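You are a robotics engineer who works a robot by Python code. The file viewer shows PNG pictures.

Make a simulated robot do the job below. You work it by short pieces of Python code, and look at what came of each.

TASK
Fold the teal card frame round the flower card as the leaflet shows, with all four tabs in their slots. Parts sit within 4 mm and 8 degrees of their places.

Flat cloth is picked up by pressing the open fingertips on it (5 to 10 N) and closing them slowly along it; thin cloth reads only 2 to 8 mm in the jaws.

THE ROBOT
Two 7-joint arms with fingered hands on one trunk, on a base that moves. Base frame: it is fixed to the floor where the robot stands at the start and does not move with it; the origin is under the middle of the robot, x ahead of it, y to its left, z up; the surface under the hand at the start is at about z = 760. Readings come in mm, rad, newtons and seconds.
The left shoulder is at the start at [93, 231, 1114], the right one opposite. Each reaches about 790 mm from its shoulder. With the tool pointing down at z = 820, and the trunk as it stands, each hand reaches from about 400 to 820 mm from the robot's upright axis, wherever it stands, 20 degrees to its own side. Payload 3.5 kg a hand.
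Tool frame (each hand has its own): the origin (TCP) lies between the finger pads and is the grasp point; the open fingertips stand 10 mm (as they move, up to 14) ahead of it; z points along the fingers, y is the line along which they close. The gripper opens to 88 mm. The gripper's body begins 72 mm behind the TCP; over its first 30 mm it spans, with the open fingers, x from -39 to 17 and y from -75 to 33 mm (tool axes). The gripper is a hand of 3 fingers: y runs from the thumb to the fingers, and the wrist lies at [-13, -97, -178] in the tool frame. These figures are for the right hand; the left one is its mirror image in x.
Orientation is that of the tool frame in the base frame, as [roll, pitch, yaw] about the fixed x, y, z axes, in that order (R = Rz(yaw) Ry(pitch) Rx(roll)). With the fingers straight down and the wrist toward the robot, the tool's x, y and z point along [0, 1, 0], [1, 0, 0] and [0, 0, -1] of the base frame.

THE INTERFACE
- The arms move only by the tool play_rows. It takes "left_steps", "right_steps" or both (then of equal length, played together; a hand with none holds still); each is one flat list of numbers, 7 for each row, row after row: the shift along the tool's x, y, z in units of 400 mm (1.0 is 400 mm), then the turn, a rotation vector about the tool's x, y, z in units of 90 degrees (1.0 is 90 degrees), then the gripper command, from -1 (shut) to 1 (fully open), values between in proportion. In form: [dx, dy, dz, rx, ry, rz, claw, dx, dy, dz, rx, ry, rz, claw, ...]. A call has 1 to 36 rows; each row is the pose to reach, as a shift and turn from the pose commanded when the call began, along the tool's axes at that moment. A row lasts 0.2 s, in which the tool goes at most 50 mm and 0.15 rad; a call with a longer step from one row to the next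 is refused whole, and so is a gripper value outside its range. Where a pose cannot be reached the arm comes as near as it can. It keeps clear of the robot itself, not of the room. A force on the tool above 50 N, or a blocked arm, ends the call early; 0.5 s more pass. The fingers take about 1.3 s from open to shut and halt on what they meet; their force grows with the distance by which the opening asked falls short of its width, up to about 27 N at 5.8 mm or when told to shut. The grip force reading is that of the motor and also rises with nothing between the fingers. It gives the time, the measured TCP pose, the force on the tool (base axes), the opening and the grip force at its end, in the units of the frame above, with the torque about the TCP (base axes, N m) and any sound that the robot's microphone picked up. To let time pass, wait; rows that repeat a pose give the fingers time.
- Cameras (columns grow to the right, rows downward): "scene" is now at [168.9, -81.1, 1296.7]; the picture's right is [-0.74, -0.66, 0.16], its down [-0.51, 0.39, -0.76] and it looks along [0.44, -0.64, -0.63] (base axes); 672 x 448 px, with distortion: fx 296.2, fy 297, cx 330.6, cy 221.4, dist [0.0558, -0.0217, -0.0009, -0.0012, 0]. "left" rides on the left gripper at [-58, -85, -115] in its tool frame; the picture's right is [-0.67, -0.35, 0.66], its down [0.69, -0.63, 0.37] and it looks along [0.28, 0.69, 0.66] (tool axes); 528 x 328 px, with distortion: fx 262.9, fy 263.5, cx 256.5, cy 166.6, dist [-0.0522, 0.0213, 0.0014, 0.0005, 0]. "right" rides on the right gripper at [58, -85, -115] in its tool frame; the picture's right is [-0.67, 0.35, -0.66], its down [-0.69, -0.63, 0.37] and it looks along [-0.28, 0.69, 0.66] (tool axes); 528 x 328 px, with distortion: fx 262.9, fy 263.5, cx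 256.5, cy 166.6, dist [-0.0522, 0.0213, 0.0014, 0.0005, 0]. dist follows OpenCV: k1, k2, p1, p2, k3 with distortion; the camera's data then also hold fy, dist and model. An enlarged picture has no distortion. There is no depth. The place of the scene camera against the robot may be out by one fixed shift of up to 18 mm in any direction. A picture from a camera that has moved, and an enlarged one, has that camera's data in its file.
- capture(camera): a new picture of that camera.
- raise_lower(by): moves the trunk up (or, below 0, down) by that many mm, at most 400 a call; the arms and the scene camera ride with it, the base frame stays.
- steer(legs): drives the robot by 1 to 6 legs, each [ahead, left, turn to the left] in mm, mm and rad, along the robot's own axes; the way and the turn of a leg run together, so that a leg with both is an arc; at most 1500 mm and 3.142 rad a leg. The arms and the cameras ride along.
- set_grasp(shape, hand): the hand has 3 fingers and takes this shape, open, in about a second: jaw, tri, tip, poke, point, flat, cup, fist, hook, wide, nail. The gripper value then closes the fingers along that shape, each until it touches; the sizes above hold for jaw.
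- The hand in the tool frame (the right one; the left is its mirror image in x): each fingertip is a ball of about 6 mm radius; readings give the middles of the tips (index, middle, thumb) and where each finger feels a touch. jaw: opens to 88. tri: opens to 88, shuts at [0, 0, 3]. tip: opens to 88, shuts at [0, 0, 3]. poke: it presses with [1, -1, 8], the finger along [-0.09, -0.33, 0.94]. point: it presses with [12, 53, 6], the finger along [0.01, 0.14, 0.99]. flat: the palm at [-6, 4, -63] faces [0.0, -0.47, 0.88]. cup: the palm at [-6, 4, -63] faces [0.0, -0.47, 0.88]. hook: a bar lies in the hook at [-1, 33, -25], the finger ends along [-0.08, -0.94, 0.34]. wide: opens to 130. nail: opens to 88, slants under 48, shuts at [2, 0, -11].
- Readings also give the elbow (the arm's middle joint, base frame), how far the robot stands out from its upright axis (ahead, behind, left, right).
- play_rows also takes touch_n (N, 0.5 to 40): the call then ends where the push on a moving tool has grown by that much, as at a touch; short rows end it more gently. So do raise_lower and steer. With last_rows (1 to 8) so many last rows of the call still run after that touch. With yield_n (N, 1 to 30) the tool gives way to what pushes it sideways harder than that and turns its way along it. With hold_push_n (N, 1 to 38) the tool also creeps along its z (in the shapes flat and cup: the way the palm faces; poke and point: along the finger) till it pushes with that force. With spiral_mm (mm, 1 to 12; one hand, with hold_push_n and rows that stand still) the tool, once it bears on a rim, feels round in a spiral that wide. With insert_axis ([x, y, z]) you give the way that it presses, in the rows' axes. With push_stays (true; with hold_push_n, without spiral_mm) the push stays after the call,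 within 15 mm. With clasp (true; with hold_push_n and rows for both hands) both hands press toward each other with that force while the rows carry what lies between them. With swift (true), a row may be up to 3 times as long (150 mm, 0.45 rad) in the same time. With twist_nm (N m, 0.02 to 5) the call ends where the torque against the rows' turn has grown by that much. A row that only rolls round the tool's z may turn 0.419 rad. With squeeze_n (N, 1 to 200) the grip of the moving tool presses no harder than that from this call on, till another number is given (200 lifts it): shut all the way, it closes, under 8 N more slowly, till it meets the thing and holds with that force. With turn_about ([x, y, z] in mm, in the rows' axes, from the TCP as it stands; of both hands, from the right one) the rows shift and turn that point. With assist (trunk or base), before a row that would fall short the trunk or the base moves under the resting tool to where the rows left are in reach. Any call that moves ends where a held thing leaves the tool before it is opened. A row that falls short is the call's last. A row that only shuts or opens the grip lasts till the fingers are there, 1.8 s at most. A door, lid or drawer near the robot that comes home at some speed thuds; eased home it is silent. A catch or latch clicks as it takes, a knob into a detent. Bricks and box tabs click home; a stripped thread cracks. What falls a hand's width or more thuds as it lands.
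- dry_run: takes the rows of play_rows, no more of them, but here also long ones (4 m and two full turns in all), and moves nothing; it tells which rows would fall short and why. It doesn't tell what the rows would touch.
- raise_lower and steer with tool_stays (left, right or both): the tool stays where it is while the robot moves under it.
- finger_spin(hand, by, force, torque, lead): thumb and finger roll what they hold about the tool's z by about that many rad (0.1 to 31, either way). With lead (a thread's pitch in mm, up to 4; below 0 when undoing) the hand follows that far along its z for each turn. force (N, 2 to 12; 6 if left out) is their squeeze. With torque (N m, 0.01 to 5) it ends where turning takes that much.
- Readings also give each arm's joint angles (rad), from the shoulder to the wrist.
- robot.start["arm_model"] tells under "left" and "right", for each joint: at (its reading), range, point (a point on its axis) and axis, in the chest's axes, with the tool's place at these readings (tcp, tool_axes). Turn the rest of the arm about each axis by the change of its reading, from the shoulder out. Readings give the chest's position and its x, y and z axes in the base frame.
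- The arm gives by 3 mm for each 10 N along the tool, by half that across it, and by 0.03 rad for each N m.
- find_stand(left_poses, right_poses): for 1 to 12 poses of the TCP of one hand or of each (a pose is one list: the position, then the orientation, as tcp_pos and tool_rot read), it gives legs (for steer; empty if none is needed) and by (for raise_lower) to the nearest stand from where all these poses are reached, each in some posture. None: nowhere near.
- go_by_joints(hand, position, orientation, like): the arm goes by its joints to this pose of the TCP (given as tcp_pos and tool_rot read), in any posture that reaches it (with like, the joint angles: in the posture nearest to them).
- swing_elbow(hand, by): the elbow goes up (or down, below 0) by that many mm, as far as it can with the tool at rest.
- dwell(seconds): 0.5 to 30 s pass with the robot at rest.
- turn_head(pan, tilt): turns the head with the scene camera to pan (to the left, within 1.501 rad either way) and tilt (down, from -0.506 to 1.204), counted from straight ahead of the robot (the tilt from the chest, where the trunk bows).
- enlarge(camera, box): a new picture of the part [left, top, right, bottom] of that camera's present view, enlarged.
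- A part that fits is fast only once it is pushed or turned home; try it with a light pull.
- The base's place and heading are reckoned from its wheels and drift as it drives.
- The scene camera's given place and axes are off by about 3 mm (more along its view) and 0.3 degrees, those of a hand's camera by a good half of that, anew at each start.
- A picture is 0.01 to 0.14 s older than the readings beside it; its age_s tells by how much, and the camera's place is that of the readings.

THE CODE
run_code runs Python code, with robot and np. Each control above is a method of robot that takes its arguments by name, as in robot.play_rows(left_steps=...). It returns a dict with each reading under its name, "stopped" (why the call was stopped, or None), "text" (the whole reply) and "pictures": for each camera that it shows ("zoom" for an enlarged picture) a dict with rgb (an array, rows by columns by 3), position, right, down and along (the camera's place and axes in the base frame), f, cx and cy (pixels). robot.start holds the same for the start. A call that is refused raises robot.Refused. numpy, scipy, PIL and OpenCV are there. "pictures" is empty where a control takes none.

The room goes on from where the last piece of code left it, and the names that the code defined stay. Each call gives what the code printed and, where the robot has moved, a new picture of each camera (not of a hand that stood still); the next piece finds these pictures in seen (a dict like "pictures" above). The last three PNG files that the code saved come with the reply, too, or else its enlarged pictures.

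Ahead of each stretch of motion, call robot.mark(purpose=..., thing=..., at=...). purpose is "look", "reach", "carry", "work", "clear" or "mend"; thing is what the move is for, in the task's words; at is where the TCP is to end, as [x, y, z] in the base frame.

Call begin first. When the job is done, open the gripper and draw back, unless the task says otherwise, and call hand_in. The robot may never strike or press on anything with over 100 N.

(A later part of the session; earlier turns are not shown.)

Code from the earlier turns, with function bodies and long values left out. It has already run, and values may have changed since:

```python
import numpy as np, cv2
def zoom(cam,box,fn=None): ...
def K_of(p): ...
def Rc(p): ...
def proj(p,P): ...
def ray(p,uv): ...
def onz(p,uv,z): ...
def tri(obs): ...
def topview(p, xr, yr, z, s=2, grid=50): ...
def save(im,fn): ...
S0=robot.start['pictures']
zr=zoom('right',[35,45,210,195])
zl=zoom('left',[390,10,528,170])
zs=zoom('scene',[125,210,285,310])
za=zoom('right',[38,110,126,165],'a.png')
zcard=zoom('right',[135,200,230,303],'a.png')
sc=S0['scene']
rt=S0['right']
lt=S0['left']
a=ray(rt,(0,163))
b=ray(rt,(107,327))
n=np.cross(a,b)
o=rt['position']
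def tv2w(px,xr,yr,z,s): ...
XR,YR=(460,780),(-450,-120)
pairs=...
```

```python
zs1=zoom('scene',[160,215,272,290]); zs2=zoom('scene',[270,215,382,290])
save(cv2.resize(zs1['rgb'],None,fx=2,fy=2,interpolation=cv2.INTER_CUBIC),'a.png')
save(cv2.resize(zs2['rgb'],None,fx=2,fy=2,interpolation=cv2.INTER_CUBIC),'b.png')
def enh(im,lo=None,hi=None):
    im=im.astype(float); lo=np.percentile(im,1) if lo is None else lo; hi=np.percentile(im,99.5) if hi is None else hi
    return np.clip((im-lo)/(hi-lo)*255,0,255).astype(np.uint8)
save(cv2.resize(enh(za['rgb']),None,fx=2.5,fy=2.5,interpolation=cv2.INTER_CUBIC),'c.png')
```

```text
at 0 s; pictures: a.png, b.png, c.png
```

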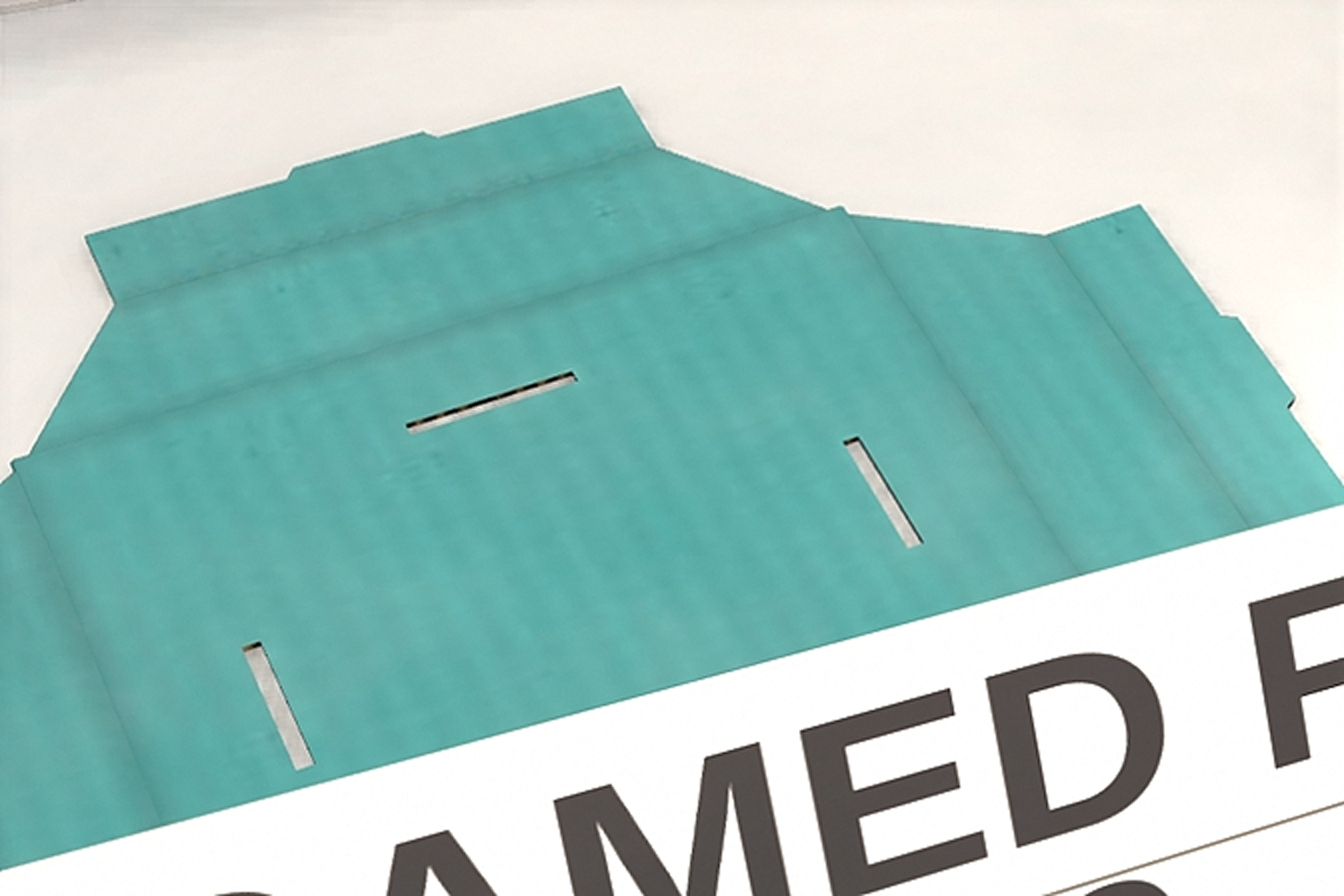

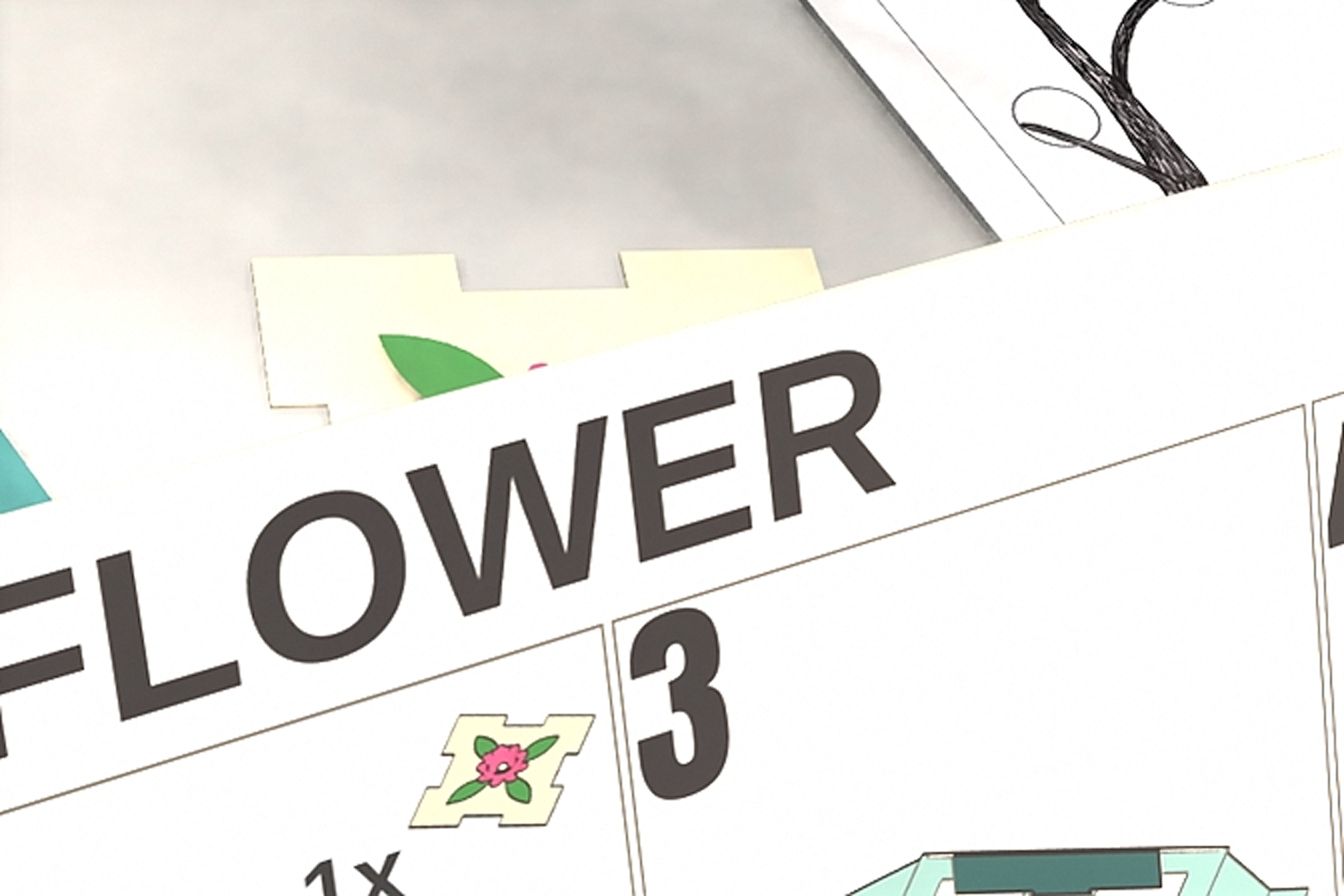

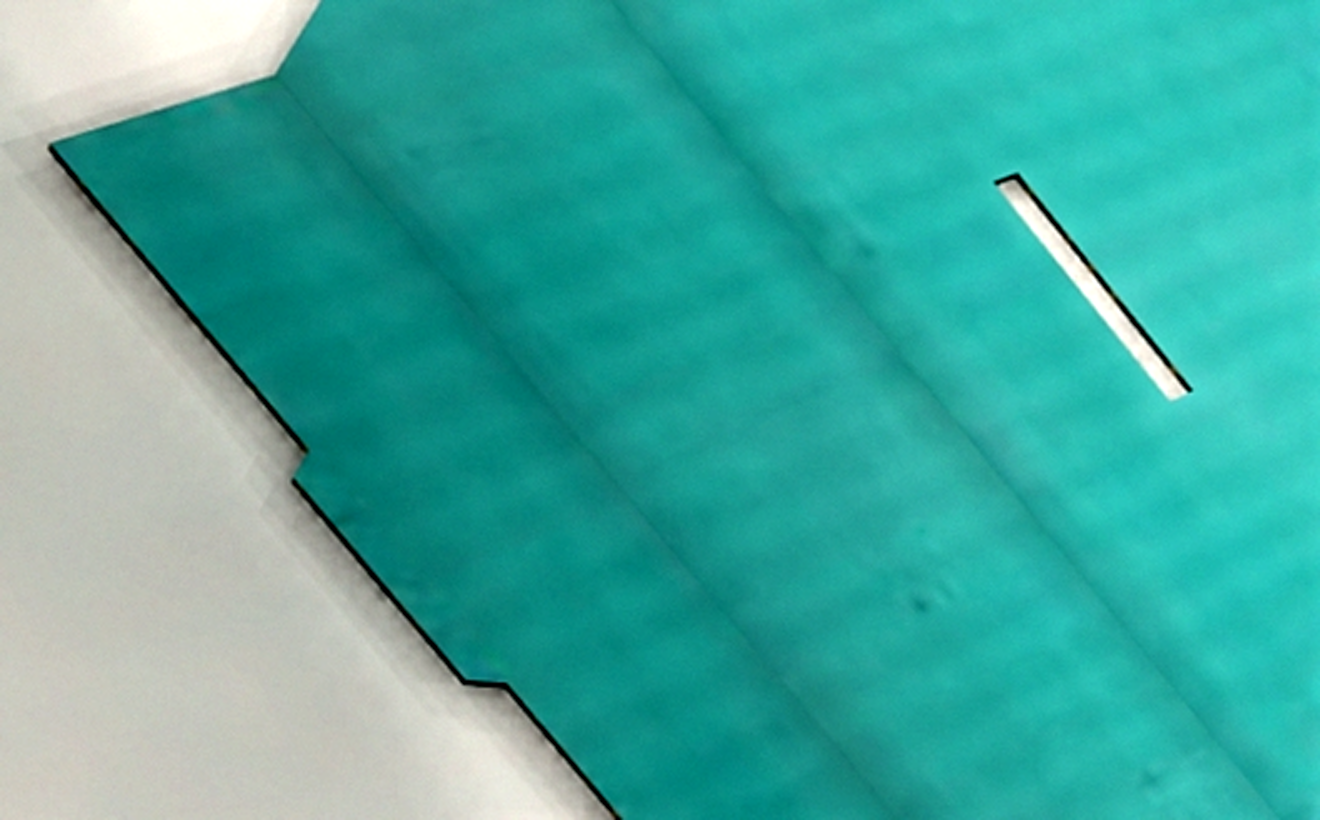

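```python
from scipy.optimize import least_squares
from scipy.spatial.transform import Rotation as Rot
def adj(p,d):
    q=dict(p); R=Rot.from_rotvec(d[3:6]).as_matrix()
    q['position']=np.asarray(p['position'])+d[:3]
    for k in ('right','down','along'): q[k]=R@np.asarray(p[k])
    return q
obs=[] # (name, camname, pic, uv)
for k,(pr,pl,ps) in pairs.items():
    obs.append((k,0,zr,proj(zr,tv2w(pr,XR,YR,760,3)))); obs.append((k,1,zl,proj(zl,tv2w(pl,XR,YR,760,3))))
    if ps: obs.append((k,2,zs,proj(zs,tv2w(ps,XR,YR,760,3))))
for k,pr,ps in [('rF',(929,414),(966,422)),('h2rF',(865,401),(902,409)),('slotR',(663,523),(698,530))]:
    obs.append((k,0,zr,proj(zr,tv2w(pr,XR,YR,760,3))));obs.append((k,2,zs,proj(zs,tv2w(ps,XR,YR,760,3))))
CX,CY=(385,585),(-610,-400)
for k,pr,ps in [('c1',(353,57),(251,257)),('c2',(496,163),(455,254)),('c3',(469,201),(462,291)),('c4',(589,290),(628,288)),('c5',(616,254),(621,251)),('c6',(248,200),(271,407)),('c7',(284,227),(328,405)),('leaf',(374,194),(379,335))]:
    obs.append((k,0,zcard,proj(zcard,tv2w(pr,CX,CY,764,4))));obs.append((k,2,zs2,(np.array(ps)+.5)/2-.5))
names=sorted(set(o[0] for o in obs))
X0=np.array([onz(next(o[2] for o in obs if o[0]==n),next(o[3] for o in obs if o[0]==n),765) for n in names])
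def res(v):
    d=v[:18].reshape(3,6); X=v[18:-1].reshape(-1,3); out=[]
    for n,c,p,uv in obs:
        e=(proj(adj(p,d[c]),X[names.index(n)])-uv)/p['f']*600/0.3; out+=list(e)
    for c,sg in enumerate([(1.7,.003),(1.7,.003),(10,.005)]):
        out+=list(d[c,:3]/sg[0])+list(d[c,3:]/sg[1])
    for i,n in enumerate(names):
        if n[0]!='c' and n!='leaf': out.append((X[i,2]-v[-1])/0.1)
    return np.array(out)
s=least_squares(res,np.r_[np.zeros(18),X0.ravel(),765])
print(s.cost,s.x[:18].reshape(3,6).round(4),s.x[-1])
for n,X in zip(names,s.x[18:-1].reshape(-1,3)): print(n,X.round(1))
DC=s.x[:18].reshape(3,6)
```

```text
10.683629083652736 [[ 8.4600e-01 -4.8210e-01  2.0790e-01 -8.0000e-04 -8.0000e-04 -2.1000e-03]
 [-1.0739e+00  3.2020e-01 -2.9570e-01  1.3000e-03 -1.0000e-03  9.0000e-04]
 [ 7.8856e+00  5.6010e+00  3.0352e+00  4.6000e-03  5.7000e-03  1.0000e-03]] 762.7797122368125
baseFL [ 712.  -226.1  762.8]
baseFR [ 679.  -382.7  762.8]
baseNL [ 556.1 -193.1  762.7]
c1 [ 574.  -490.6  761.1]
c2 [ 546.9 -526.6  761.2]
c3 [ 537.9 -520.   760.4]
c4 [ 515.8 -550.7  759.5]
c5 [ 524.  -556.8  761.2]
c6 [ 539.1 -464.6  758.9]
c7 [ 531.5 -473.4  760.1]
farL [ 760.7 -263.9  762.8]
farR [ 738.7 -368.1  762.8]
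h2 leftF [ 693.1 -188.   762.8]
h2 leftN [ 588.9 -166.3  762.8]
h2farL [ 739.1 -259.7  762.8]
h2farR [ 717.1 -363.7  762.8]
h2rF [ 645.6 -409.7  762.8]
leaf [ 539.5 -496.   760.7]
leftF [ 697.6 -166.8  762.8]
leftN [ 593.6 -144.7  762.8]
rF [ 641.2 -430.8  762.8]
slotF [ 672.1 -299.6  762.8]
slotL [ 629.  -233.4  762.8]
slotR [ 605.4 -342.5  762.8]
at 0 s; pictures: none, as the robot has not moved
```

```python
robot.mark(purpose='look',thing='room between the robot and the table',at=[382,-420,1082])
r=robot.turn_head(pan=-0.33,tilt=1.0)
print(r['text'])
p=robot.capture(camera='scene')['pictures']['scene']; sc_down=p
print({k:v for k,v in p.items() if k!='rgb'})
save(cv2.resize(p['rgb'],None,fx=2,fy=2,interpolation=cv2.INTER_CUBIC),'a.png')
```

```text
clock: 1.4
left_tcp_pos: [499.8, -8.2, 1083.4]
left_tool_rot: [-3.141, -0.001, 1.57]
left_contact_force: [0.1, 0.4, 0.1]
left_ft_torque: [0.01, -0.02, 0.0]
left_gripper_width: 87.4
left_grasp_force: 0.0
left_shape: jaw
left_fingertips: [[-4.4, 49.7, 2.4], [9.2, 50.7, 2.4], [0.3, -50.3, 1.5]]
left_joint angles: [2.169, 0.77, -1.351, 1.801, 1.99, -1.848, 2.105]
left_elbow: [355.6, 289.4, 1250.7]
right_tcp_pos: [382.4, -419.4, 1081.9]
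right_tool_rot: [-3.139, -0.003, 1.568]
right_contact_force: [0.1, 0.3, 0.5]
right_ft_torque: [0.01, -0.01, -0.01]
right_gripper_width: 87.7
right_grasp_force: 0.0
right_shape: jaw
right_fingertips: [[4.9, 48.5, 1.7], [-8.6, 49.7, 2.8], [-0.7, -50.0, 1.0]]
right_joint angles: [0.993, 2.534, -0.768, 2.182, 2.44, -0.873, 0.398]
right_elbow: [-1.8, -443.5, 1292.8]
trunk travel left (down, up): [-175.0, 280.0]
robot x, y, heading: [0.8, -2.0, -0.001]
stands out: [565.0, 230.0, 338.0, 515.0]
chest position: [35.6, -2.4, 1094.5]
chest axes: [[0.9782, 0.0003, -0.2076], [0.0, 1.0, 0.0013], [0.2076, -0.0013, 0.9782]]
head pan, tilt: [-0.328, 1.002]
{'position': array([ 165.9,  -27.3, 1253.8]), 'right': array([-0.3156, -0.9466,  0.0658]), 'down': array([-0.8917,  0.2722, -0.3616]), 'along': array([ 0.3244, -0.1728, -0.93  ]), 'f': 296.2, 'cx': 330.6, 'cy': 221.4, 'fy': 297.0, 'dist': array([ 0.0558, -0.0217, -0.0009, -0.0012,  0.    ]), 'model': 'radial', 'age_s': 0.04}
at 1 s; pictures: scene, a.png
```

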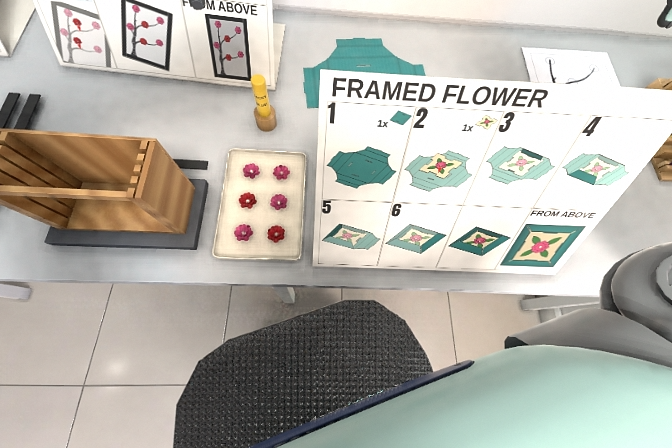

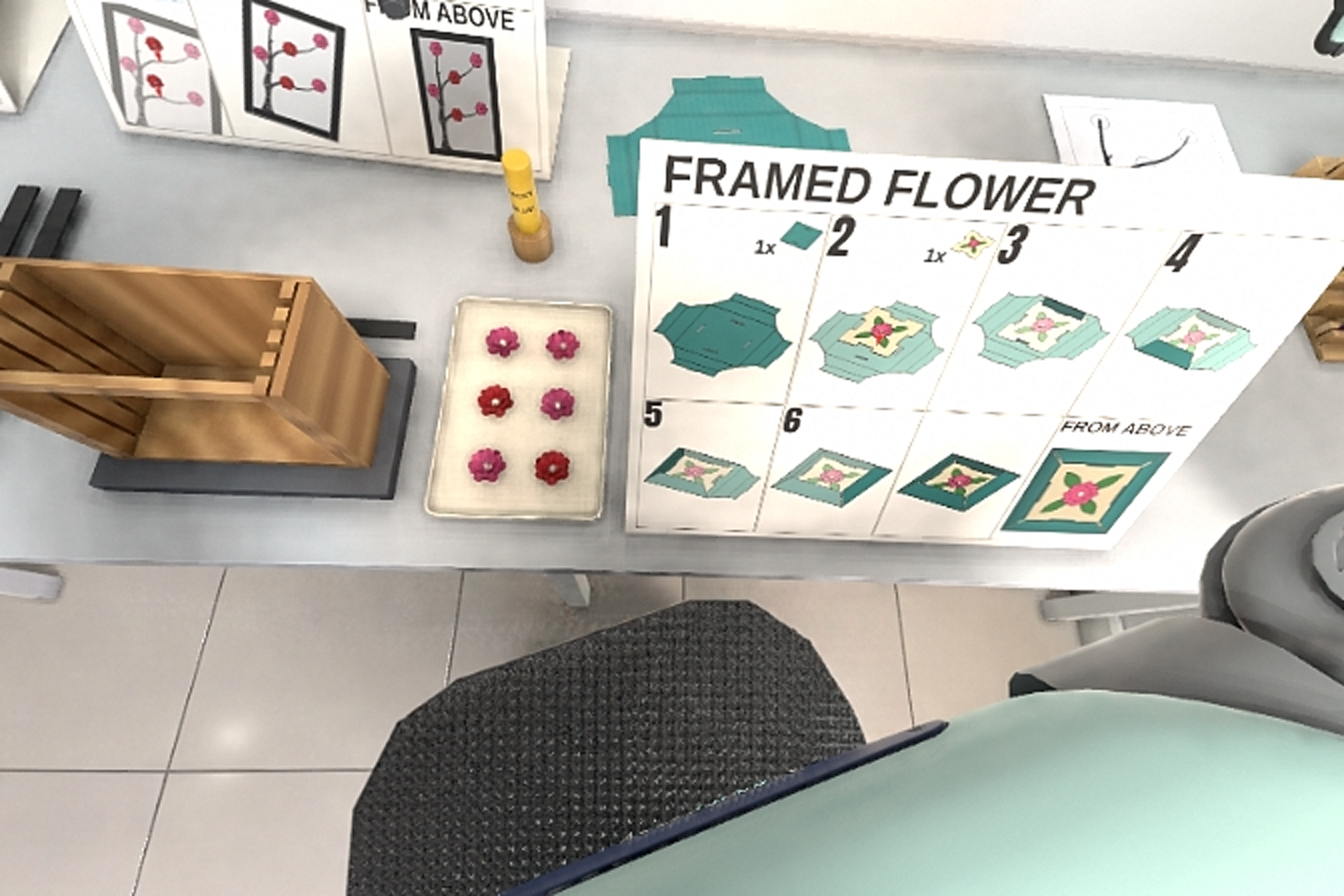

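```python
zu1=zoom('scene',[220,250,380,356],'a.png'); zu2=zoom('scene',[480,260,640,366],'b.png'); zu3=zoom('scene',[310,190,450,280],'c.png')
nh=np.array([np.cos(-0.33),np.sin(-0.33),0]); th=np.array([-nh[1],nh[0],0])
def nt(P): return np.array([P@nh,P@th,P[2]]).round(0)
scd=adj(sc_down,np.r_[DC[2,:3],0,0,0])
for name,uv,zs_ in [('edge L',(30,281),[760]),('edge M',(340,287),[760]),('edge R',(598,296),[760]),('leaf BL',(313,267),[760]),('leaf BR',(553,274),[760]),('leg mid',(291,301),[0,200,400,700]),('leg R',(521,305),[0,200,400,700]),('leg L',(28,293),[0,200,400,700]),
  ('base front L',(228,340),[100,200,300]),('base front R',(345,300),[100,200,300]),('base R',(432,370),[100,200,300]),('base L',(176,410),[100,200,300]),('wall',(290,12),[760]),('wall',(650,36),[760])]:
    print(name,[ (onz(scd,uv,z).round(0).tolist(),nt(onz(scd,uv,z)).tolist()) for z in zs_])
sca=adj(sc,DC[2])
X,e=tri([(sca,(130,296.5)),(scd,(319.5,69.5))]); print('leaf TL',X,nt(X),e)
X,e=tri([(adj(lt,DC[1]),(375,186)),(sca,(66,313)),(scd,(258,79))]); print('glue',X,nt(X),e)
```

```text
edge L [([388.0, 355.0, 760.0], [252.0, 461.0, 760.0])]
edge M [([232.0, -92.0, 760.0], [249.0, -12.0, 760.0])]
edge R [([85.0, -507.0, 760.0], [245.0, -452.0, 760.0])]
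leaf BL [([277.0, -59.0, 760.0], [282.0, 34.0, 760.0])]
leaf BR [([141.0, -454.0, 760.0], [280.0, -384.0, 760.0])]
leg mid [([330.0, 10.0, 0.0], [309.0, 116.0, 0.0]), ([305.0, 5.0, 200.0], [287.0, 103.0, 200.0]), ([280.0, -0.0, 400.0], [265.0, 90.0, 400.0]), ([243.0, -8.0, 700.0], [232.0, 71.0, 700.0])]
leg R [([20.0, -905.0, 0.0], [312.0, -850.0, 0.0]), ([44.0, -765.0, 200.0], [289.0, -709.0, 200.0]), ([69.0, -624.0, 400.0], [267.0, -568.0, 400.0]), ([105.0, -413.0, 700.0], [234.0, -357.0, 700.0])]
leg L [([671.0, 937.0, 0.0], [331.0, 1103.0, 0.0]), ([592.0, 784.0, 200.0], [306.0, 934.0, 200.0]), ([513.0, 632.0, 400.0], [280.0, 764.0, 400.0]), ([394.0, 403.0, 700.0], [242.0, 509.0, 700.0])]
base front L [([259.0, 251.0, 100.0], [164.0, 321.0, 100.0]), ([252.0, 227.0, 200.0], [165.0, 296.0, 200.0]), ([244.0, 203.0, 300.0], [165.0, 272.0, 300.0])]
base front R [([257.0, -188.0, 100.0], [304.0, -94.0, 100.0]), ([250.0, -174.0, 200.0], [293.0, -83.0, 200.0]), ([243.0, -159.0, 300.0], [281.0, -72.0, 300.0])]
base R [([-62.0, -403.0, 100.0], [72.0, -402.0, 100.0]), ([-42.0, -370.0, 200.0], [80.0, -364.0, 200.0]), ([-22.0, -337.0, 300.0], [89.0, -326.0, 300.0])]
base L [([108.0, 442.0, 100.0], [-41.0, 453.0, 100.0]), ([114.0, 402.0, 200.0], [-23.0, 417.0, 200.0]), ([120.0, 362.0, 300.0], [-4.0, 381.0, 300.0])]
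wall [([880.0, -190.0, 760.0], [894.0, 105.0, 760.0])]
wall [([585.0, -1045.0, 760.0], [892.0, -800.0, 760.0])]
leaf TL [ 414.7099835  -106.95928755 1025.50127295] [ 427.   33. 1026.] [array([-1.1, -0.5]), array([0.7, 0.9])]
glue [571.56884055 -56.63559515 877.78345114] [559. 132. 878.] [array([0.3, 0.7]), array([-0.5, -2.5]), array([0.1, 1.9])]
at 1 s; pictures: a.png, b.png, c.png
```

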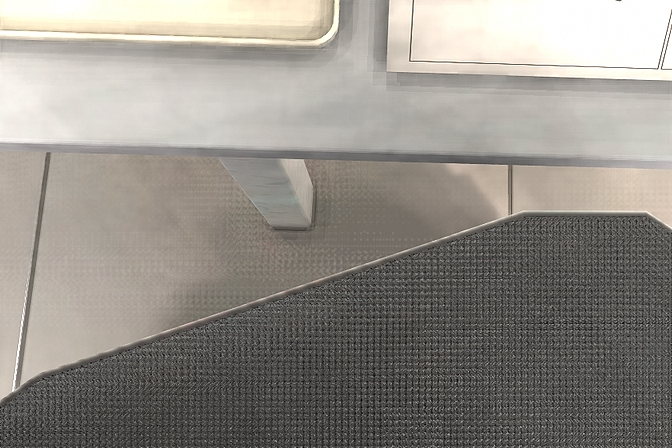

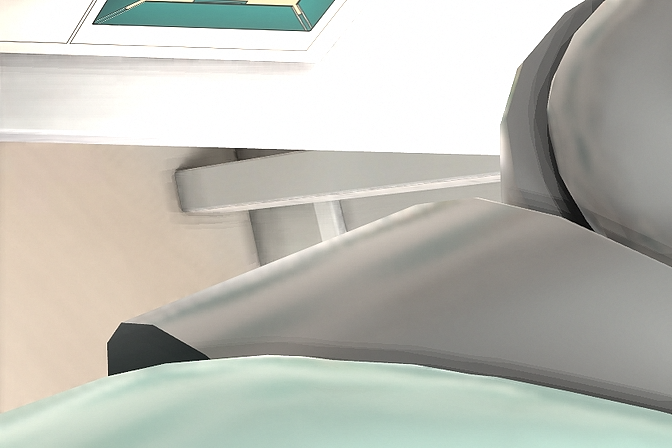

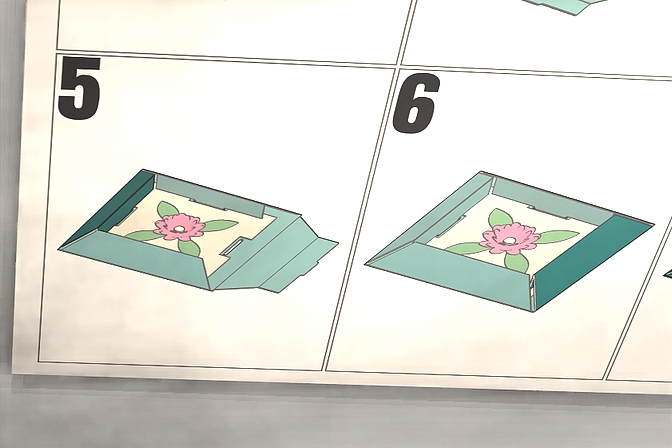

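```python
AM=robot.start['arm_model']
def rodr(a,t):
    K=np.array([[0,-a[2],a[1]],[a[2],0,-a[0]],[-a[1],a[0],0]]); return np.eye(3)+np.sin(t)*K+(1-np.cos(t))*K@K
MOD={}
for h in ('left','right'):
    m=AM[h]; ax=np.array(m['axis']); ax/=np.linalg.norm(ax,axis=1)[:,None]
    R0=Rot.from_matrix(np.array(m['tool_axes']).T).as_matrix()
    MOD[h]=dict(at=np.array(m['at']),ax=ax,pt=np.array(m['point']),tcp=np.array(m['tcp']),R0=R0,rng=np.array(m['range']))
def fk(h,q):
    m=MOD[h]; R=np.eye(3); t=np.zeros(3); pts=[]; axs=[]
    for i in range(7):
        pts.append(R@m['pt'][i]+t); axs.append(R@m['ax'][i])
        Ri=rodr(m['ax'][i],q[i]-m['at'][i]); t=t+R@(m['pt'][i]-Ri@m['pt'][i]); R=R@Ri
    return R@m['tcp']+t,R@m['R0'],np.array(pts),np.array(axs)
def ik(h,p,R,q0,ch,it=60):
    cp,cR=ch; pl=cR.T@(p-cp); Rl=cR.T@R; q=np.array(q0,float); rng=MOD[h]['rng']
    for k in range(it):
        x,Rx,pts,axs=fk(h,q)
        e=np.r_[(pl-x)/200,Rot.from_matrix(Rl@Rx.T).as_rotvec()]
        if np.linalg.norm(e)<2e-3: return q,True
        J=np.vstack([np.cross(axs,x-pts).T/200,axs.T])
        dq=J.T@np.linalg.solve(J@J.T+0.003*np.eye(6),e); dq*=min(1,0.4/np.abs(dq).max())
        q=np.clip(q+dq,rng[:,0]+0.04,rng[:,1]-0.04)
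    return q,False
def W(n,t,z): return nh*n+th*t+np.array([0,0,z])
def rect_d(P,o,a,b):
    la,lb=np.linalg.norm(a),np.linalg.norm(b); d=P-o
    s=np.clip(d@a/la**2,0,1); u=np.clip(d@b/lb**2,0,1)
    return np.linalg.norm(d-s[:,None]*a-u[:,None]*b,axis=1)
OBS={'leaf':(W(281,34,760),W(0,-440,0),W(146,0,264)),'leaf2':(W(655,128,760),W(0,440,0),W(146,0,264)),'glue':(W(555,132,760),W(12,0,0),W(0,0,118)),'wall':(W(885,-1000,700),W(0,2000,0),W(0,0,1500)),'box':(W(300,250,950),W(0,350,0),W(130,0,0))}
def spheres(h,q,ch):
    cp,cR=ch; x,R,pts,_=fk(h,q); pts=pts@cR.T+cp; x=cR@x+cp; R=cR@R; sx=1 if h=='right' else -1
    S=[];r=[]
    for a in np.linspace(0,1,7): S.append(pts[1]*(1-a)+pts[3]*a); r.append(62)
    for a in np.linspace(0,1,9): S.append(pts[3]*(1-a)+pts[5]*a); r.append(56-8*a)
    for c,rr in [((-13,-64,-134),42),((-11,-30,-95),32),((55,-88,-118),28),((0,10,-70),25)]:
        S.append(x+R@np.array([c[0]*sx,c[1],c[2]])); r.append(rr)
    return np.array(S),np.array(r,float)
def clear(h,q,ch):
    S,r=spheres(h,q,ch); return {k:(rect_d(S,*o)-r-(10 if k=='glue' else 0)).min() for k,o in OBS.items()}
def toolR(yaw_deg,pitch_deg=0,roll_deg=0):
    # yaw: heading of tool y in base; pitch>0: tool y dips (fingers lower than thumb)
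    a=np.radians(yaw_deg); y=np.array([np.cos(a),np.sin(a),0]); z=np.array([0,0,-1.]); R=np.c_[np.cross(y,z),y,z]
    return R@Rot.from_rotvec([np.radians(pitch_deg),0,0]).as_matrix()@Rot.from_rotvec([0,np.radians(roll_deg),0]).as_matrix()
def chest_of(r): return np.array(r['chest position']),np.array(r['chest axes']).T
ch0=chest_of(robot.start)
for h in ('left','right'):
    x,R,pts,_=fk(h,robot.start[h+'_joint angles']); print(ch0[1]@x+ch0[0],(pts@ch0[1].T+ch0[0]).round(0).tolist(),clear(h,robot.start[h+'_joint angles'],ch0))
print(toolR(0,10).round(2))
C=np.array([617.,-288,763]); FA=-11.9
def ev(a): return np.array([np.cos(np.radians(a)),np.sin(np.radians(a)),0])
def pose6(p,R): return list(map(float,p))+list(map(float,Rot.from_matrix(R).as_euler('xyz')))
L=[pose6(C+125*ev(FA),toolR(FA,8)),pose6(C-125*ev(FA),toolR(FA,0)),pose6(C+125*ev(FA+90),toolR(FA-90,0))]
Rr=[pose6(C-125*ev(FA+90),toolR(FA+90,0)),pose6(C,toolR(FA+90,0)),pose6([484,-503,765],toolR(53.5,0))]
print(robot.find_stand(left_poses=L,right_poses=Rr))
```

```text
[ 498.06280851   -8.00045736 1085.26190739] [[72.0, 172.0, 1088.0], [94.0, 230.0, 1113.0], [170.0, 256.0, 1154.0], [357.0, 288.0, 1252.0], [388.0, 199.0, 1264.0], [401.0, 5.0, 1263.0], [434.0, 5.0, 1219.0]] {'leaf': np.float64(156.40503129722862), 'leaf2': np.float64(316.6805469382464), 'glue': np.float64(252.52689299652315), 'wall': np.float64(376.8520386106064), 'box': np.float64(206.51245957324517)}
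[ 380.41115771 -420.89533879 1084.61627641] [[72.0, -174.0, 1088.0], [90.0, -239.0, 1093.0], [54.0, -298.0, 1151.0], [-2.0, -444.0, 1295.0], [93.0, -455.0, 1297.0], [283.0, -433.0, 1262.0], [316.0, -433.0, 1218.0]] {'leaf': np.float64(127.45542446439401), 'leaf2': np.float64(488.1232404123324), 'glue': np.float64(456.9012776274429), 'wall': np.float64(354.40836118707375), 'box': np.float64(426.69066639647934)}
[[ 0.    0.98 -0.17]
 [ 1.    0.    0.  ]
 [ 0.   -0.17 -0.98]]
{'stopped': None, 'text': 'legs: None\nby: None', 'legs': None, 'by': None, 'pictures': {}}
at 1 s; pictures: scene
```

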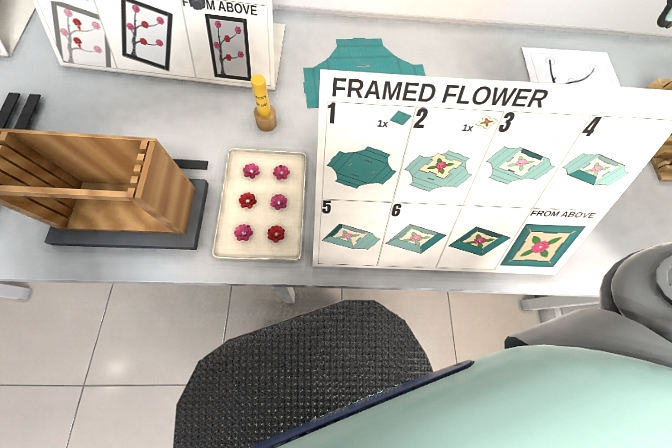

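```python
import time
def chest_at(n0,t0,hd,up,bow=12):
    Rz=Rot.from_euler('z',hd,degrees=True).as_matrix()
    return W(n0,t0,1094.5+up)+Rz@np.array([35*bow/12,0,0]), Rz@Rot.from_euler('y',bow,degrees=True).as_matrix()
rng=np.random.default_rng(0)
def wrist_d(h,p,R,ch):
    sx=1 if h=='right' else -1
    w=p+R@np.array([-13*sx,-97,-178]); s=ch[0]+ch[1]@np.array([53,-233*sx,20]); return np.linalg.norm(w-s)
def best(h,p,R,ch,n=6):
    d=wrist_d(h,p,R,ch)
    if d>625: return None,d
    out=[]
    base=np.array([1.6,1.2,-1.2,1.2,2.0,-1.5,1.5])
    for k in range(n):
        q0=base+rng.normal(size=7)*np.array([.5,.5,.6,.3,1.2,1.0,1.5])*(k>0)
        if k%3==2: q0[4:]*=-1
        q,ok=ik(h,p,R,np.clip(q0,MOD[h]['rng'][:,0]+.1,MOD[h]['rng'][:,1]-.1),ch,35)
        if ok:
            c=clear(h,q,ch); k_=min(c,key=c.get); out.append((c[k_],k_,q))
    if not out: return None,d
    return max(out,key=lambda o:o[0]),d
FL={'far':FA,'left':FA+90,'near':FA+180,'right':FA-90}
def cand(C):
    out=[]
    for f,a in FL.items():
        for h in ('left','right'):
            for mode in ('idx','thb'):
                R=toolR(a,8) if mode=='idx' else toolR(a+180,-8)
                out.append((f,h,mode,C+128*ev(a),R))
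    return out
t0_=time.time()
for st in [(65,-90,-19,0,12),(125,-230,0,60,8),(125,-270,-15,60,8)]:
    ch=chest_at(*st); print('stand',st)
    for f,h,mode,p,R in cand(C):
        b,d=best(h,p,R,ch)
        if b: print('  ',f,h,mode,int(d),int(b[0]),b[1],b[2].round(2))
print(time.time()-t0_)
```

```text
stand (65, -90, -19, 0, 12)
   left left idx 547 37 leaf2 [ 1.46  0.45 -1.31  0.98 -2.82  2.22 -1.4 ]
   left left thb 534 -5 glue [ 1.45  0.85 -1.61  1.1   2.82 -0.92 -1.23]
   near left idx 543 25 leaf [ 1.52  0.32 -1.38  1.02  2.49 -1.91 -1.45]
   near left thb 399 -11 leaf [ 1.05  0.4  -1.17  1.85  0.85 -2.11  2.25]
   near right idx 550 28 leaf [ 2.03  0.04 -2.53  0.95 -0.53  1.5  -0.02]
   near right thb 388 -41 leaf [ 0.31 -0.36 -0.35  1.87  2.19  1.54  2.87]
   right right idx 570 18 leaf [ 1.9   0.14 -2.52  0.74  2.65 -1.41  2.61]
   right right thb 591 -38 leaf [ 1.36  0.39 -0.8   0.37  2.36 -1.65 -1.18]
stand (125, -230, 0, 60, 8)
   left left idx 575 -2 leaf [ 1.53  0.18 -1.89  0.67 -2.14  1.61 -1.34]
   near left idx 553 27 leaf [ 1.75  0.05 -2.27  0.92 -0.92  1.46  0.11]
   near left thb 402 -43 leaf [ 0.07 -0.36 -0.38  1.81  2.34  1.26  2.88]
   near right idx 541 43 leaf [ 1.56  0.28 -1.85  1.04  2.66 -1.43 -1.7 ]
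   near right thb 422 3 leaf [ 1.38  0.36 -1.78  1.76  1.05 -1.88  2.8 ]
   right right idx 538 59 leaf [ 1.6   0.41 -2.01  1.06 -1.94  1.62 -0.87]
   right right thb 517 79 leaf [ 1.68  0.64 -2.53  1.22  0.63  0.76  0.59]
stand (125, -270, -15, 60, 8)
   far left idx 585 8 leaf [ 1.46  0.38 -1.89  0.53  1.87 -0.73  0.86]
   left left idx 516 37 leaf2 [ 1.44  0.76 -1.8   1.23 -2.29  1.61 -1.1 ]
   left left thb 569 -5 glue [ 0.91  0.78 -0.76  0.79  2.42 -1.53 -1.24]
   near left idx 488 45 leaf [ 1.5   0.68 -1.86  1.41  2.49 -1.44 -1.87]
   near left thb 345 -42 leaf [ 1.36  0.85 -1.97  2.1   0.62 -1.57  2.64]
   near right thb 498 -18 leaf [ 1.47 -0.05 -1.77  1.33  1.01 -1.62  2.48]
   right left idx 560 13 leaf [ 1.45  0.41 -1.72  0.87  2.46 -0.89 -0.87]
   right right thb 584 21 leaf [ 1.5   0.2  -2.12  0.56 -0.17  0.97  1.12]
0.7497758865356445
at 1 s; pictures: none, as the robot has not moved
```

```python
outl=[(176,445),(176,408),(199,361),(228,340),(345,300),(373,300),(405,320),(425,352),(432,372)]
poly=np.array([onz(scd,uv,300)[:2] for uv in outl]); print(poly.round(0).tolist())
BP=np.array([(245,-190),(245,200),(215,275),(120,360),(-230,360),(-230,-340),(100,-340),(215,-260)],float)
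leg=np.array([W(n,t,0)[:2] for n in (305,352) for t in (93,139)])
def base_clear(x,y,hd):
    Rz=Rot.from_euler('z',hd,degrees=True).as_matrix()[:2,:2]
    P=(BP@Rz.T+[x,y]).astype(np.float32)
    return min(-cv2.pointPolygonTest(P,(float(a),float(b)),True) for a,b in leg)
def keyposes(sh):
    C1=C-sh*th; el=ev(FA+90); P=[]
    P.append(('right',np.array([484,-503,765.]),toolR(53.5,0)))
    P.append(('right',C,toolR(FA+90,0)))
    P.append(('right',C-128*el,toolR(FA+90,-8)))
    P.append(('right',C-55*el,toolR(FA+90,10)))
    P.append(('left',C+85*el,toolR(FA-90,5)))
    P.append(('left',C1+128*el,toolR(FA-90,-8)))
    P.append(('left',C1+55*el,toolR(FA-90,10)))
    P.append(('right',C1-85*el,toolR(FA+90,5)))
    P.append(('right',C1-128*el,toolR(FA+90,-8)))
    return P
resu=[]
for n0 in (100,130):
  for t0 in (-200,-240,-280):
    for hd in (0,-6,-12,-19):
      xy=W(n0,t0,0)[:2]; bc=base_clear(*xy,hd)
      if bc<20: continue
      for up in (40,100):
        ch=chest_at(n0,t0,hd,up,12-up*0.05); o=[];ds=[]
        for h,p,R in keyposes(80):
            b,d=best(h,p,R,ch,8); o.append(int(b[0]) if b else -99); ds.append(int(d))
        resu.append((min(o),max(ds),n0,t0,hd,up,int(bc),o,ds))
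for r_ in sorted(resu,key=lambda r:-r[0]+0.5*r[1])[:12]: print(r_)
```

```text
[[43.0, 372.0], [124.0, 361.0], [217.0, 289.0], [244.0, 203.0], [243.0, -159.0], [215.0, -244.0], [129.0, -317.0], [28.0, -338.0], [-26.0, -335.0]]
(24, 558, 130, -240, -6, 40, 31, [108, 48, 66, 32, 24, 29, 60, 65, 76], [396, 558, 522, 544, 552, 552, 549, 504, 508])
(24, 576, 130, -240, 0, 40, 48, [97, 56, 65, 68, 24, 29, 24, 76, 69], [377, 534, 500, 520, 576, 575, 574, 482, 487])
(21, 582, 130, -240, -12, 40, 24, [112, 21, 49, 29, 24, 29, 75, 69, 74], [416, 582, 545, 568, 529, 530, 525, 527, 529])
(17, 578, 130, -200, 0, 40, 22, [86, 32, 53, 23, 24, 29, 17, 44, 45], [377, 515, 492, 502, 571, 570, 578, 473, 486])
(17, 581, 100, -240, -6, 40, 56, [107, 20, 50, 37, 24, 26, 17, 67, 68], [422, 581, 548, 568, 580, 579, 578, 531, 535])
(11, 579, 130, -280, -6, 40, 62, [122, 27, 67, 11, 24, 27, 61, 78, 91], [401, 579, 533, 564, 560, 560, 548, 516, 513])
(16, 591, 130, -240, -6, 100, 31, [114, 27, 71, 71, 24, 16, 34, 103, 86], [439, 591, 559, 577, 586, 588, 582, 540, 546])
(0, 583, 130, -280, 0, 40, 74, [110, 54, 73, 63, 4, 0, 26, 68, 90], [381, 555, 510, 540, 583, 583, 572, 493, 492])
(-7, 582, 100, -200, -6, 40, 33, [98, 44, 39, 10, 24, 29, -7, 32, 61], [420, 563, 540, 551, 575, 574, 582, 522, 532])
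(-99, 602, 100, -280, -6, 40, 80, [115, -99, 47, -5, -2, -6, 19, 68, 78], [427, 602, 559, 588, 587, 587, 576, 542, 540])
(-99, 603, 130, -280, -12, 40, 57, [120, -99, 36, 9, 24, 29, 19, 62, 88], [423, 603, 556, 588, 538, 538, 524, 540, 535])
(-99, 604, 100, -240, 0, 40, 70, [106, 23, 28, 66, -99, -99, -99, 77, 72], [402, 557, 526, 544, 604, 603, 602, 508, 514])
at 1 s; pictures: none, as the robot has not moved
```

```python
resu=[]
for n0 in (120,):
  for t0 in (-230,-250,-270):
    for hd in (-4,-7,-10):
      xy=W(n0,t0,0)[:2]; bc=min(base_clear(*(xy*f),hd*f) for f in np.linspace(0,1,11))
      for up in (0,40):
        ch=chest_at(n0,t0,hd,up,12-up*0.05); o=[];ds=[]
        for h,p,R in keyposes(90):
            b,d=best(h,p,R,ch,16); o.append(int(b[0]) if b else -99); ds.append(int(d))
        resu.append((min(o),max(ds),n0,t0,hd,up,int(bc),o,ds))
for r_ in sorted(resu,key=lambda r:-r[0]+0.5*r[1])[:12]: print(r_)
print(W(120,-245,0))
```

```text
(24, 545, 120, -230, -7, 0, 28, [92, 27, 39, 27, 24, 38, 32, 56, 58], [382, 545, 510, 533, 537, 533, 538, 491, 496])
(24, 556, 120, -250, -7, 0, 34, [100, 27, 44, 24, 24, 38, 51, 59, 68], [384, 556, 515, 542, 540, 536, 536, 496, 498])
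(24, 556, 120, -270, -4, 0, 46, [103, 30, 46, 39, 24, 34, 40, 63, 77], [376, 554, 509, 540, 556, 551, 548, 490, 490])
(24, 558, 120, -230, -10, 0, 23, [100, 25, 40, 29, 24, 38, 55, 56, 60], [393, 558, 522, 545, 525, 522, 525, 503, 507])
(24, 565, 120, -230, -7, 40, 28, [109, 43, 47, 60, 24, 38, 53, 75, 70], [407, 565, 532, 551, 556, 554, 556, 512, 518])
(24, 569, 120, -230, -4, 40, 32, [103, 55, 55, 63, 24, 38, 34, 55, 73], [397, 553, 521, 539, 568, 566, 569, 501, 508])
(13, 551, 120, -230, -4, 0, 32, [84, 37, 44, 47, 24, 38, 13, 55, 57], [372, 533, 499, 520, 549, 545, 551, 480, 486])
(13, 552, 120, -250, -4, 0, 41, [93, 31, 46, 13, 24, 35, 43, 58, 66], [374, 543, 504, 530, 552, 548, 549, 485, 487])
(24, 577, 120, -230, -10, 40, 23, [108, 27, 54, 24, 24, 38, 29, 76, 73], [417, 577, 543, 564, 544, 543, 544, 523, 529])
(21, 575, 120, -250, -7, 40, 34, [115, 21, 61, 53, 24, 38, 55, 78, 80], [409, 575, 537, 561, 559, 557, 555, 517, 520])
(20, 574, 120, -270, -4, 40, 46, [117, 35, 65, 55, 24, 20, 38, 82, 87], [401, 573, 531, 558, 574, 572, 566, 511, 512])
(15, 568, 120, -250, -10, 0, 30, [108, 15, 42, 28, 24, 38, 31, 60, 71], [395, 568, 527, 555, 528, 525, 524, 508, 509])
[  34.13453927 -270.66553757    0.        ]
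at 1 s; pictures: none, as the robot has not moved
```

```python
robot.mark(purpose='reach',thing='flower card',at=[380,-720,1120])
r=robot.raise_lower(by=40); print(r['stopped'],r['chest position'],r['chest axes'],r['stands out'])
r=robot.steer(legs=[[49,-265,-0.105]]); print(r['stopped'])
r=robot.turn_head(pan=-0.05,tilt=0.72); print(r['text']); last=r
```

```text
None [19.9, -0.7, 1137.8] [[0.9879, 0.0002, -0.1548], [0.0, 1.0, 0.0015], [0.1548, -0.0014, 0.9879]] [566.0, 230.0, 338.0, 535.0]
stopped in leg 1: the robot was blocked (the scanner: something stands in the base's way); the commanded pose is now the measured one
clock: 9.8
left_tcp_pos: [522.9, -203.9, 1123.9]
left_tool_rot: [3.14, -0.002, 1.507]
left_contact_force: [-0.1, 0.0, 0.0]
left_ft_torque: [0.02, 0.02, 0.0]
left_gripper_width: 87.4
left_grasp_force: 0.0
left_shape: jaw
left_fingertips: [[-4.4, 49.7, 2.4], [9.2, 50.7, 2.4], [0.3, -50.3, 1.5]]
left_joint angles: [2.239, 0.759, -1.543, 1.754, 1.967, -1.621, 1.99]
left_elbow: [361.9, 99.2, 1324.6]
right_tcp_pos: [379.9, -606.5, 1121.8]
right_tool_rot: [-3.137, -0.005, 1.505]
right_contact_force: [-0.4, -0.3, -0.2]
right_ft_torque: [0.0, 0.01, 0.0]
right_gripper_width: 87.8
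right_grasp_force: 0.0
right_shape: jaw
right_fingertips: [[4.9, 48.5, 1.7], [-8.6, 49.7, 2.8], [-0.7, -50.0, 1.0]]
right_joint angles: [0.932, 2.426, -0.724, 2.149, 2.349, -0.916, 0.499]
right_elbow: [-6.6, -621.9, 1327.2]
trunk travel left (down, up): [-215.0, 239.0]
robot x, y, heading: [24.7, -161.5, -0.062]
stands out: [564.0, 252.0, 338.0, 534.0]
chest position: [42.5, -165.5, 1137.7]
chest axes: [[0.9861, -0.0626, -0.1537], [0.0636, 0.998, 0.0014], [0.1533, -0.0111, 0.9881]]
head pan, tilt: [-0.052, 0.723]
stops so far: 1
at 10 s; pictures: scene, right, left
```

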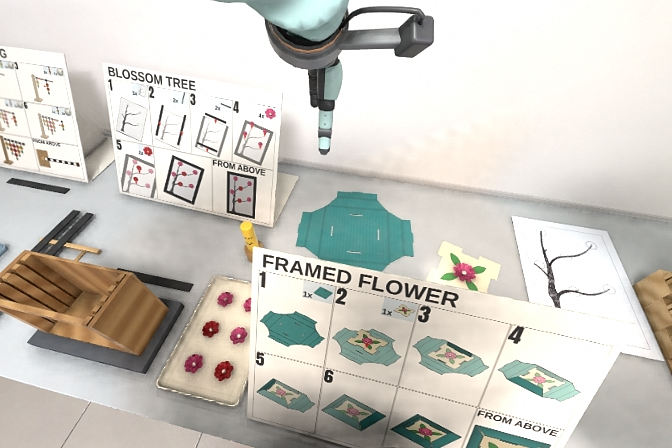

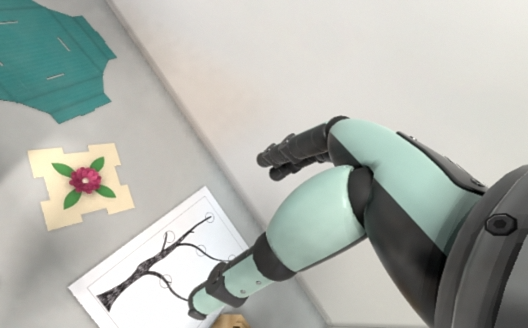

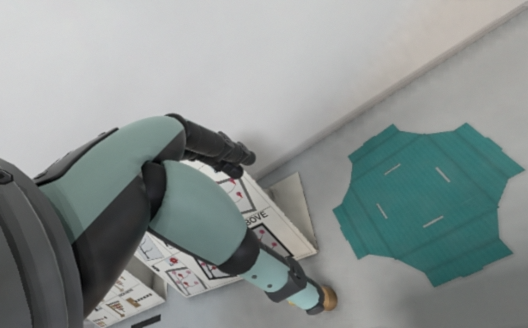

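```python
def chest_xy(x,y,hd,up):
    Rz=Rot.from_euler('z',hd,degrees=True).as_matrix()
    return np.array([x,y,1094.5+up])+Rz@np.array([35-0.385*up,0,0]), Rz@Rot.from_euler('y',12-0.072*up,degrees=True).as_matrix()
print(base_clear(24.7,-161.5,-3.55))
for (x,y,hd) in [(24.7,-161.5,-3.55),(24.7,-161.5,-9),(*W(76,-200,0)[:2],-10),(*W(90,-230,0)[:2],-12)]:
  for up in (43,0,-40):
    ch=chest_xy(x,y,hd,up); o=[];ds=[]
    for h,p,R in keyposes(90):
        b,d=best(h,p,R,ch,16); o.append((int(b[0]),b[1]) if b else None); ds.append(int(d))
    print(round(x),round(y),hd,up,int(base_clear(x,y,hd)),o,ds)
```

```text
39.086705837717425
25 -162 -3.55 43 39 [(78, 'leaf'), (43, 'leaf'), (44, 'leaf'), (57, 'leaf'), None, None, None, (66, 'leaf'), (41, 'leaf')] [450, 565, 559, 556, 617, 616, 637, 540, 561]
25 -162 -3.55 0 39 [(76, 'leaf'), (40, 'leaf'), (36, 'leaf'), (-6, 'leaf'), (24, 'glue'), (20, 'leaf'), None, (50, 'leaf'), (33, 'leaf')] [417, 533, 526, 525, 588, 585, 610, 509, 529]
25 -162 -3.55 -40 39 [(60, 'leaf'), (26, 'leaf'), (13, 'leaf'), (23, 'leaf'), (24, 'glue'), (38, 'glue'), (-27, 'leaf'), (-6, 'leaf'), (15, 'leaf')] [389, 507, 498, 499, 564, 559, 587, 483, 502]
25 -162 -9 43 21 [(70, 'leaf'), (6, 'leaf'), (16, 'leaf'), (31, 'leaf'), None, None, None, (46, 'leaf'), (14, 'leaf')] [466, 586, 578, 577, 595, 594, 615, 559, 578]
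25 -162 -9 0 21 [(73, 'leaf'), (0, 'leaf'), (27, 'leaf'), (-4, 'leaf'), (24, 'glue'), (38, 'glue'), (-22, 'leaf'), (41, 'leaf'), (12, 'leaf')] [433, 556, 546, 547, 565, 563, 587, 528, 546]
25 -162 -9 -40 21 [(70, 'leaf'), (19, 'leaf'), (0, 'leaf'), (-38, 'leaf'), (24, 'glue'), (38, 'glue'), (19, 'leaf'), (14, 'leaf'), (8, 'leaf')] [404, 530, 518, 522, 540, 536, 563, 502, 519]
7 -214 -10 43 44 [(80, 'leaf'), None, (-4, 'leaf'), None, (-4, 'leaf'), (2, 'leaf'), None, (13, 'leaf'), (17, 'leaf')] [466, 611, 588, 599, 593, 592, 600, 569, 580]
7 -214 -10 0 44 [(93, 'leaf'), (-4, 'leaf'), (21, 'leaf'), (18, 'leaf'), (24, 'glue'), (38, 'glue'), (13, 'leaf'), (42, 'leaf'), (34, 'leaf')] [432, 581, 556, 570, 563, 560, 571, 538, 547]
7 -214 -10 -40 44 [(89, 'leaf'), (3, 'leaf'), (11, 'leaf'), (16, 'leaf'), (24, 'glue'), (38, 'glue'), (22, 'leaf'), (30, 'leaf'), (40, 'leaf')] [403, 556, 529, 546, 538, 532, 547, 512, 520]
11 -247 -12 43 42 [(93, 'leaf'), None, (-15, 'leaf'), None, (24, 'glue'), (30, 'glue'), (24, 'leaf'), (39, 'leaf'), (34, 'leaf')] [462, 620, 589, 608, 576, 574, 576, 570, 575]
11 -247 -12 0 42 [(105, 'leaf'), (-34, 'leaf'), (20, 'leaf'), (5, 'leaf'), (24, 'glue'), (38, 'glue'), (44, 'leaf'), (43, 'leaf'), (54, 'leaf')] [428, 591, 557, 579, 546, 542, 546, 539, 543]
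11 -247 -12 -40 42 [(100, 'leaf'), (-5, 'leaf'), (21, 'leaf'), (9, 'leaf'), (24, 'glue'), (33, 'glue'), (40, 'leaf'), (34, 'leaf'), (58, 'leaf')] [398, 567, 530, 555, 520, 514, 521, 513, 515]
at 10 s; pictures: none, as the robot has not moved
```

```python
print('corner',nt(onz(seen['right'],(329,326),760)))
BP=np.array([(250,-340),(250,340),(-250,340),(-250,-340)],float)
def keyposes2(C1,fa):
    el=ev(fa+90); P=[]
    P.append(('right',np.array([484,-503,765.]),toolR(53.5,0)))
    P.append(('left',C,toolR(-30,0)))
    P.append(('right',C1,toolR(fa+90,0)))
    P.append(('right',C1-128*el,toolR(fa+90,-8)))
    P.append(('right',C1-55*el,toolR(fa+90,10)))
    P.append(('left',C1+85*el,toolR(fa-90,5)))
    P.append(('left',C1+128*el,toolR(fa-90,-8)))
    P.append(('left',C1+55*el,toolR(fa-90,10)))
    return P
resu=[]
for n0 in (130,):
  for t0 in (-280,-310):
    for hd in (-8,-13,-19):
      xy=W(n0,t0,0)[:2]; bc=base_clear(*xy,hd)
      for up in (43,):
       for (n1,t1) in ((677,-160),(650,-200),(640,-240)):
        ch=chest_xy(*xy,hd,up); o=[];ds=[]
        for h,p,R in keyposes2(W(n1,t1,763),FA):
            b,d=best(h,p,R,ch,14); o.append(int(b[0]) if b else -99); ds.append(int(d))
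        resu.append((min(o),max(ds),n0,t0,hd,up,(n1,t1),int(bc),o,ds))
for r_ in sorted(resu,key=lambda r:-r[0]+0.5*r[1])[:18]: print(r_)
```

```text
corner [ 879. -926.  760.]
(68, 536, 130, -280, -19, 43, (640, -240), 33, [110, 68, 78, 137, 97, 94, 73, 86], [460, 433, 536, 529, 526, 473, 477, 480])
(44, 523, 130, -310, -13, 43, (640, -240), 39, [121, 54, 94, 153, 112, 71, 44, 53], [445, 456, 523, 509, 512, 495, 502, 500])
(32, 530, 130, -280, -8, 43, (650, -200), -6, [120, 48, 81, 116, 92, 54, 32, 50], [420, 473, 516, 501, 504, 523, 530, 528])
(22, 513, 130, -280, -13, 43, (640, -240), 12, [116, 54, 89, 136, 98, 22, 56, 56], [438, 455, 513, 507, 502, 496, 498, 504])
(31, 536, 130, -310, -8, 43, (650, -200), 22, [125, 43, 79, 132, 96, 59, 31, 67], [426, 474, 528, 505, 516, 525, 536, 526])
(42, 559, 130, -280, -19, 43, (650, -200), 33, [110, 42, 50, 114, 71, 48, 55, 93], [460, 433, 559, 542, 548, 482, 492, 485])
(26, 548, 130, -310, -13, 43, (650, -200), 39, [121, 51, 68, 134, 88, 26, 52, 32], [445, 456, 548, 524, 535, 505, 518, 507])
(37, 571, 130, -310, -19, 43, (650, -200), 63, [114, 37, 40, 127, 65, 37, 58, 94], [468, 434, 571, 547, 559, 483, 499, 484])
(11, 520, 130, -310, -8, 43, (640, -240), 22, [125, 33, 100, 149, 116, 61, 11, 67], [426, 474, 504, 491, 492, 514, 520, 520])
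(15, 535, 130, -280, -13, 43, (650, -200), 12, [115, 16, 71, 120, 65, 45, 51, 15], [438, 455, 535, 519, 524, 504, 512, 508])
(21, 547, 130, -310, -19, 43, (640, -240), 63, [114, 21, 78, 153, 101, 74, 51, 96], [468, 434, 547, 532, 536, 472, 481, 477])
(7, 524, 130, -280, -8, 43, (640, -240), -6, [120, 26, 96, 132, 107, 61, 42, 7], [420, 473, 493, 490, 483, 516, 517, 524])
(9, 562, 130, -280, -8, 43, (677, -160), -6, [120, 9, 55, 94, 70, 54, 31, 55], [420, 473, 555, 531, 542, 550, 562, 552])
(13, 574, 130, -280, -13, 43, (677, -160), 12, [116, 26, 13, 86, 56, 72, 36, 75], [438, 455, 574, 549, 562, 531, 544, 532])
(7, 570, 130, -310, -8, 43, (677, -160), 22, [125, 44, 46, 105, 66, 48, 7, 58], [426, 474, 568, 537, 555, 553, 570, 552])
(5, 588, 130, -310, -13, 43, (677, -160), 39, [121, 29, 5, 93, 42, 69, 36, 74], [445, 456, 588, 556, 575, 535, 552, 533])
(-99, 598, 130, -280, -19, 43, (677, -160), 33, [110, 51, -99, 67, 14, 78, 36, 84], [460, 433, 598, 573, 586, 509, 524, 509])
(-99, 612, 130, -310, -19, 43, (677, -160), 63, [114, 45, -99, 72, -99, 82, 34, 37], [468, 434, 612, 579, 599, 513, 533, 510])
at 10 s; pictures: none, as the robot has not moved
```

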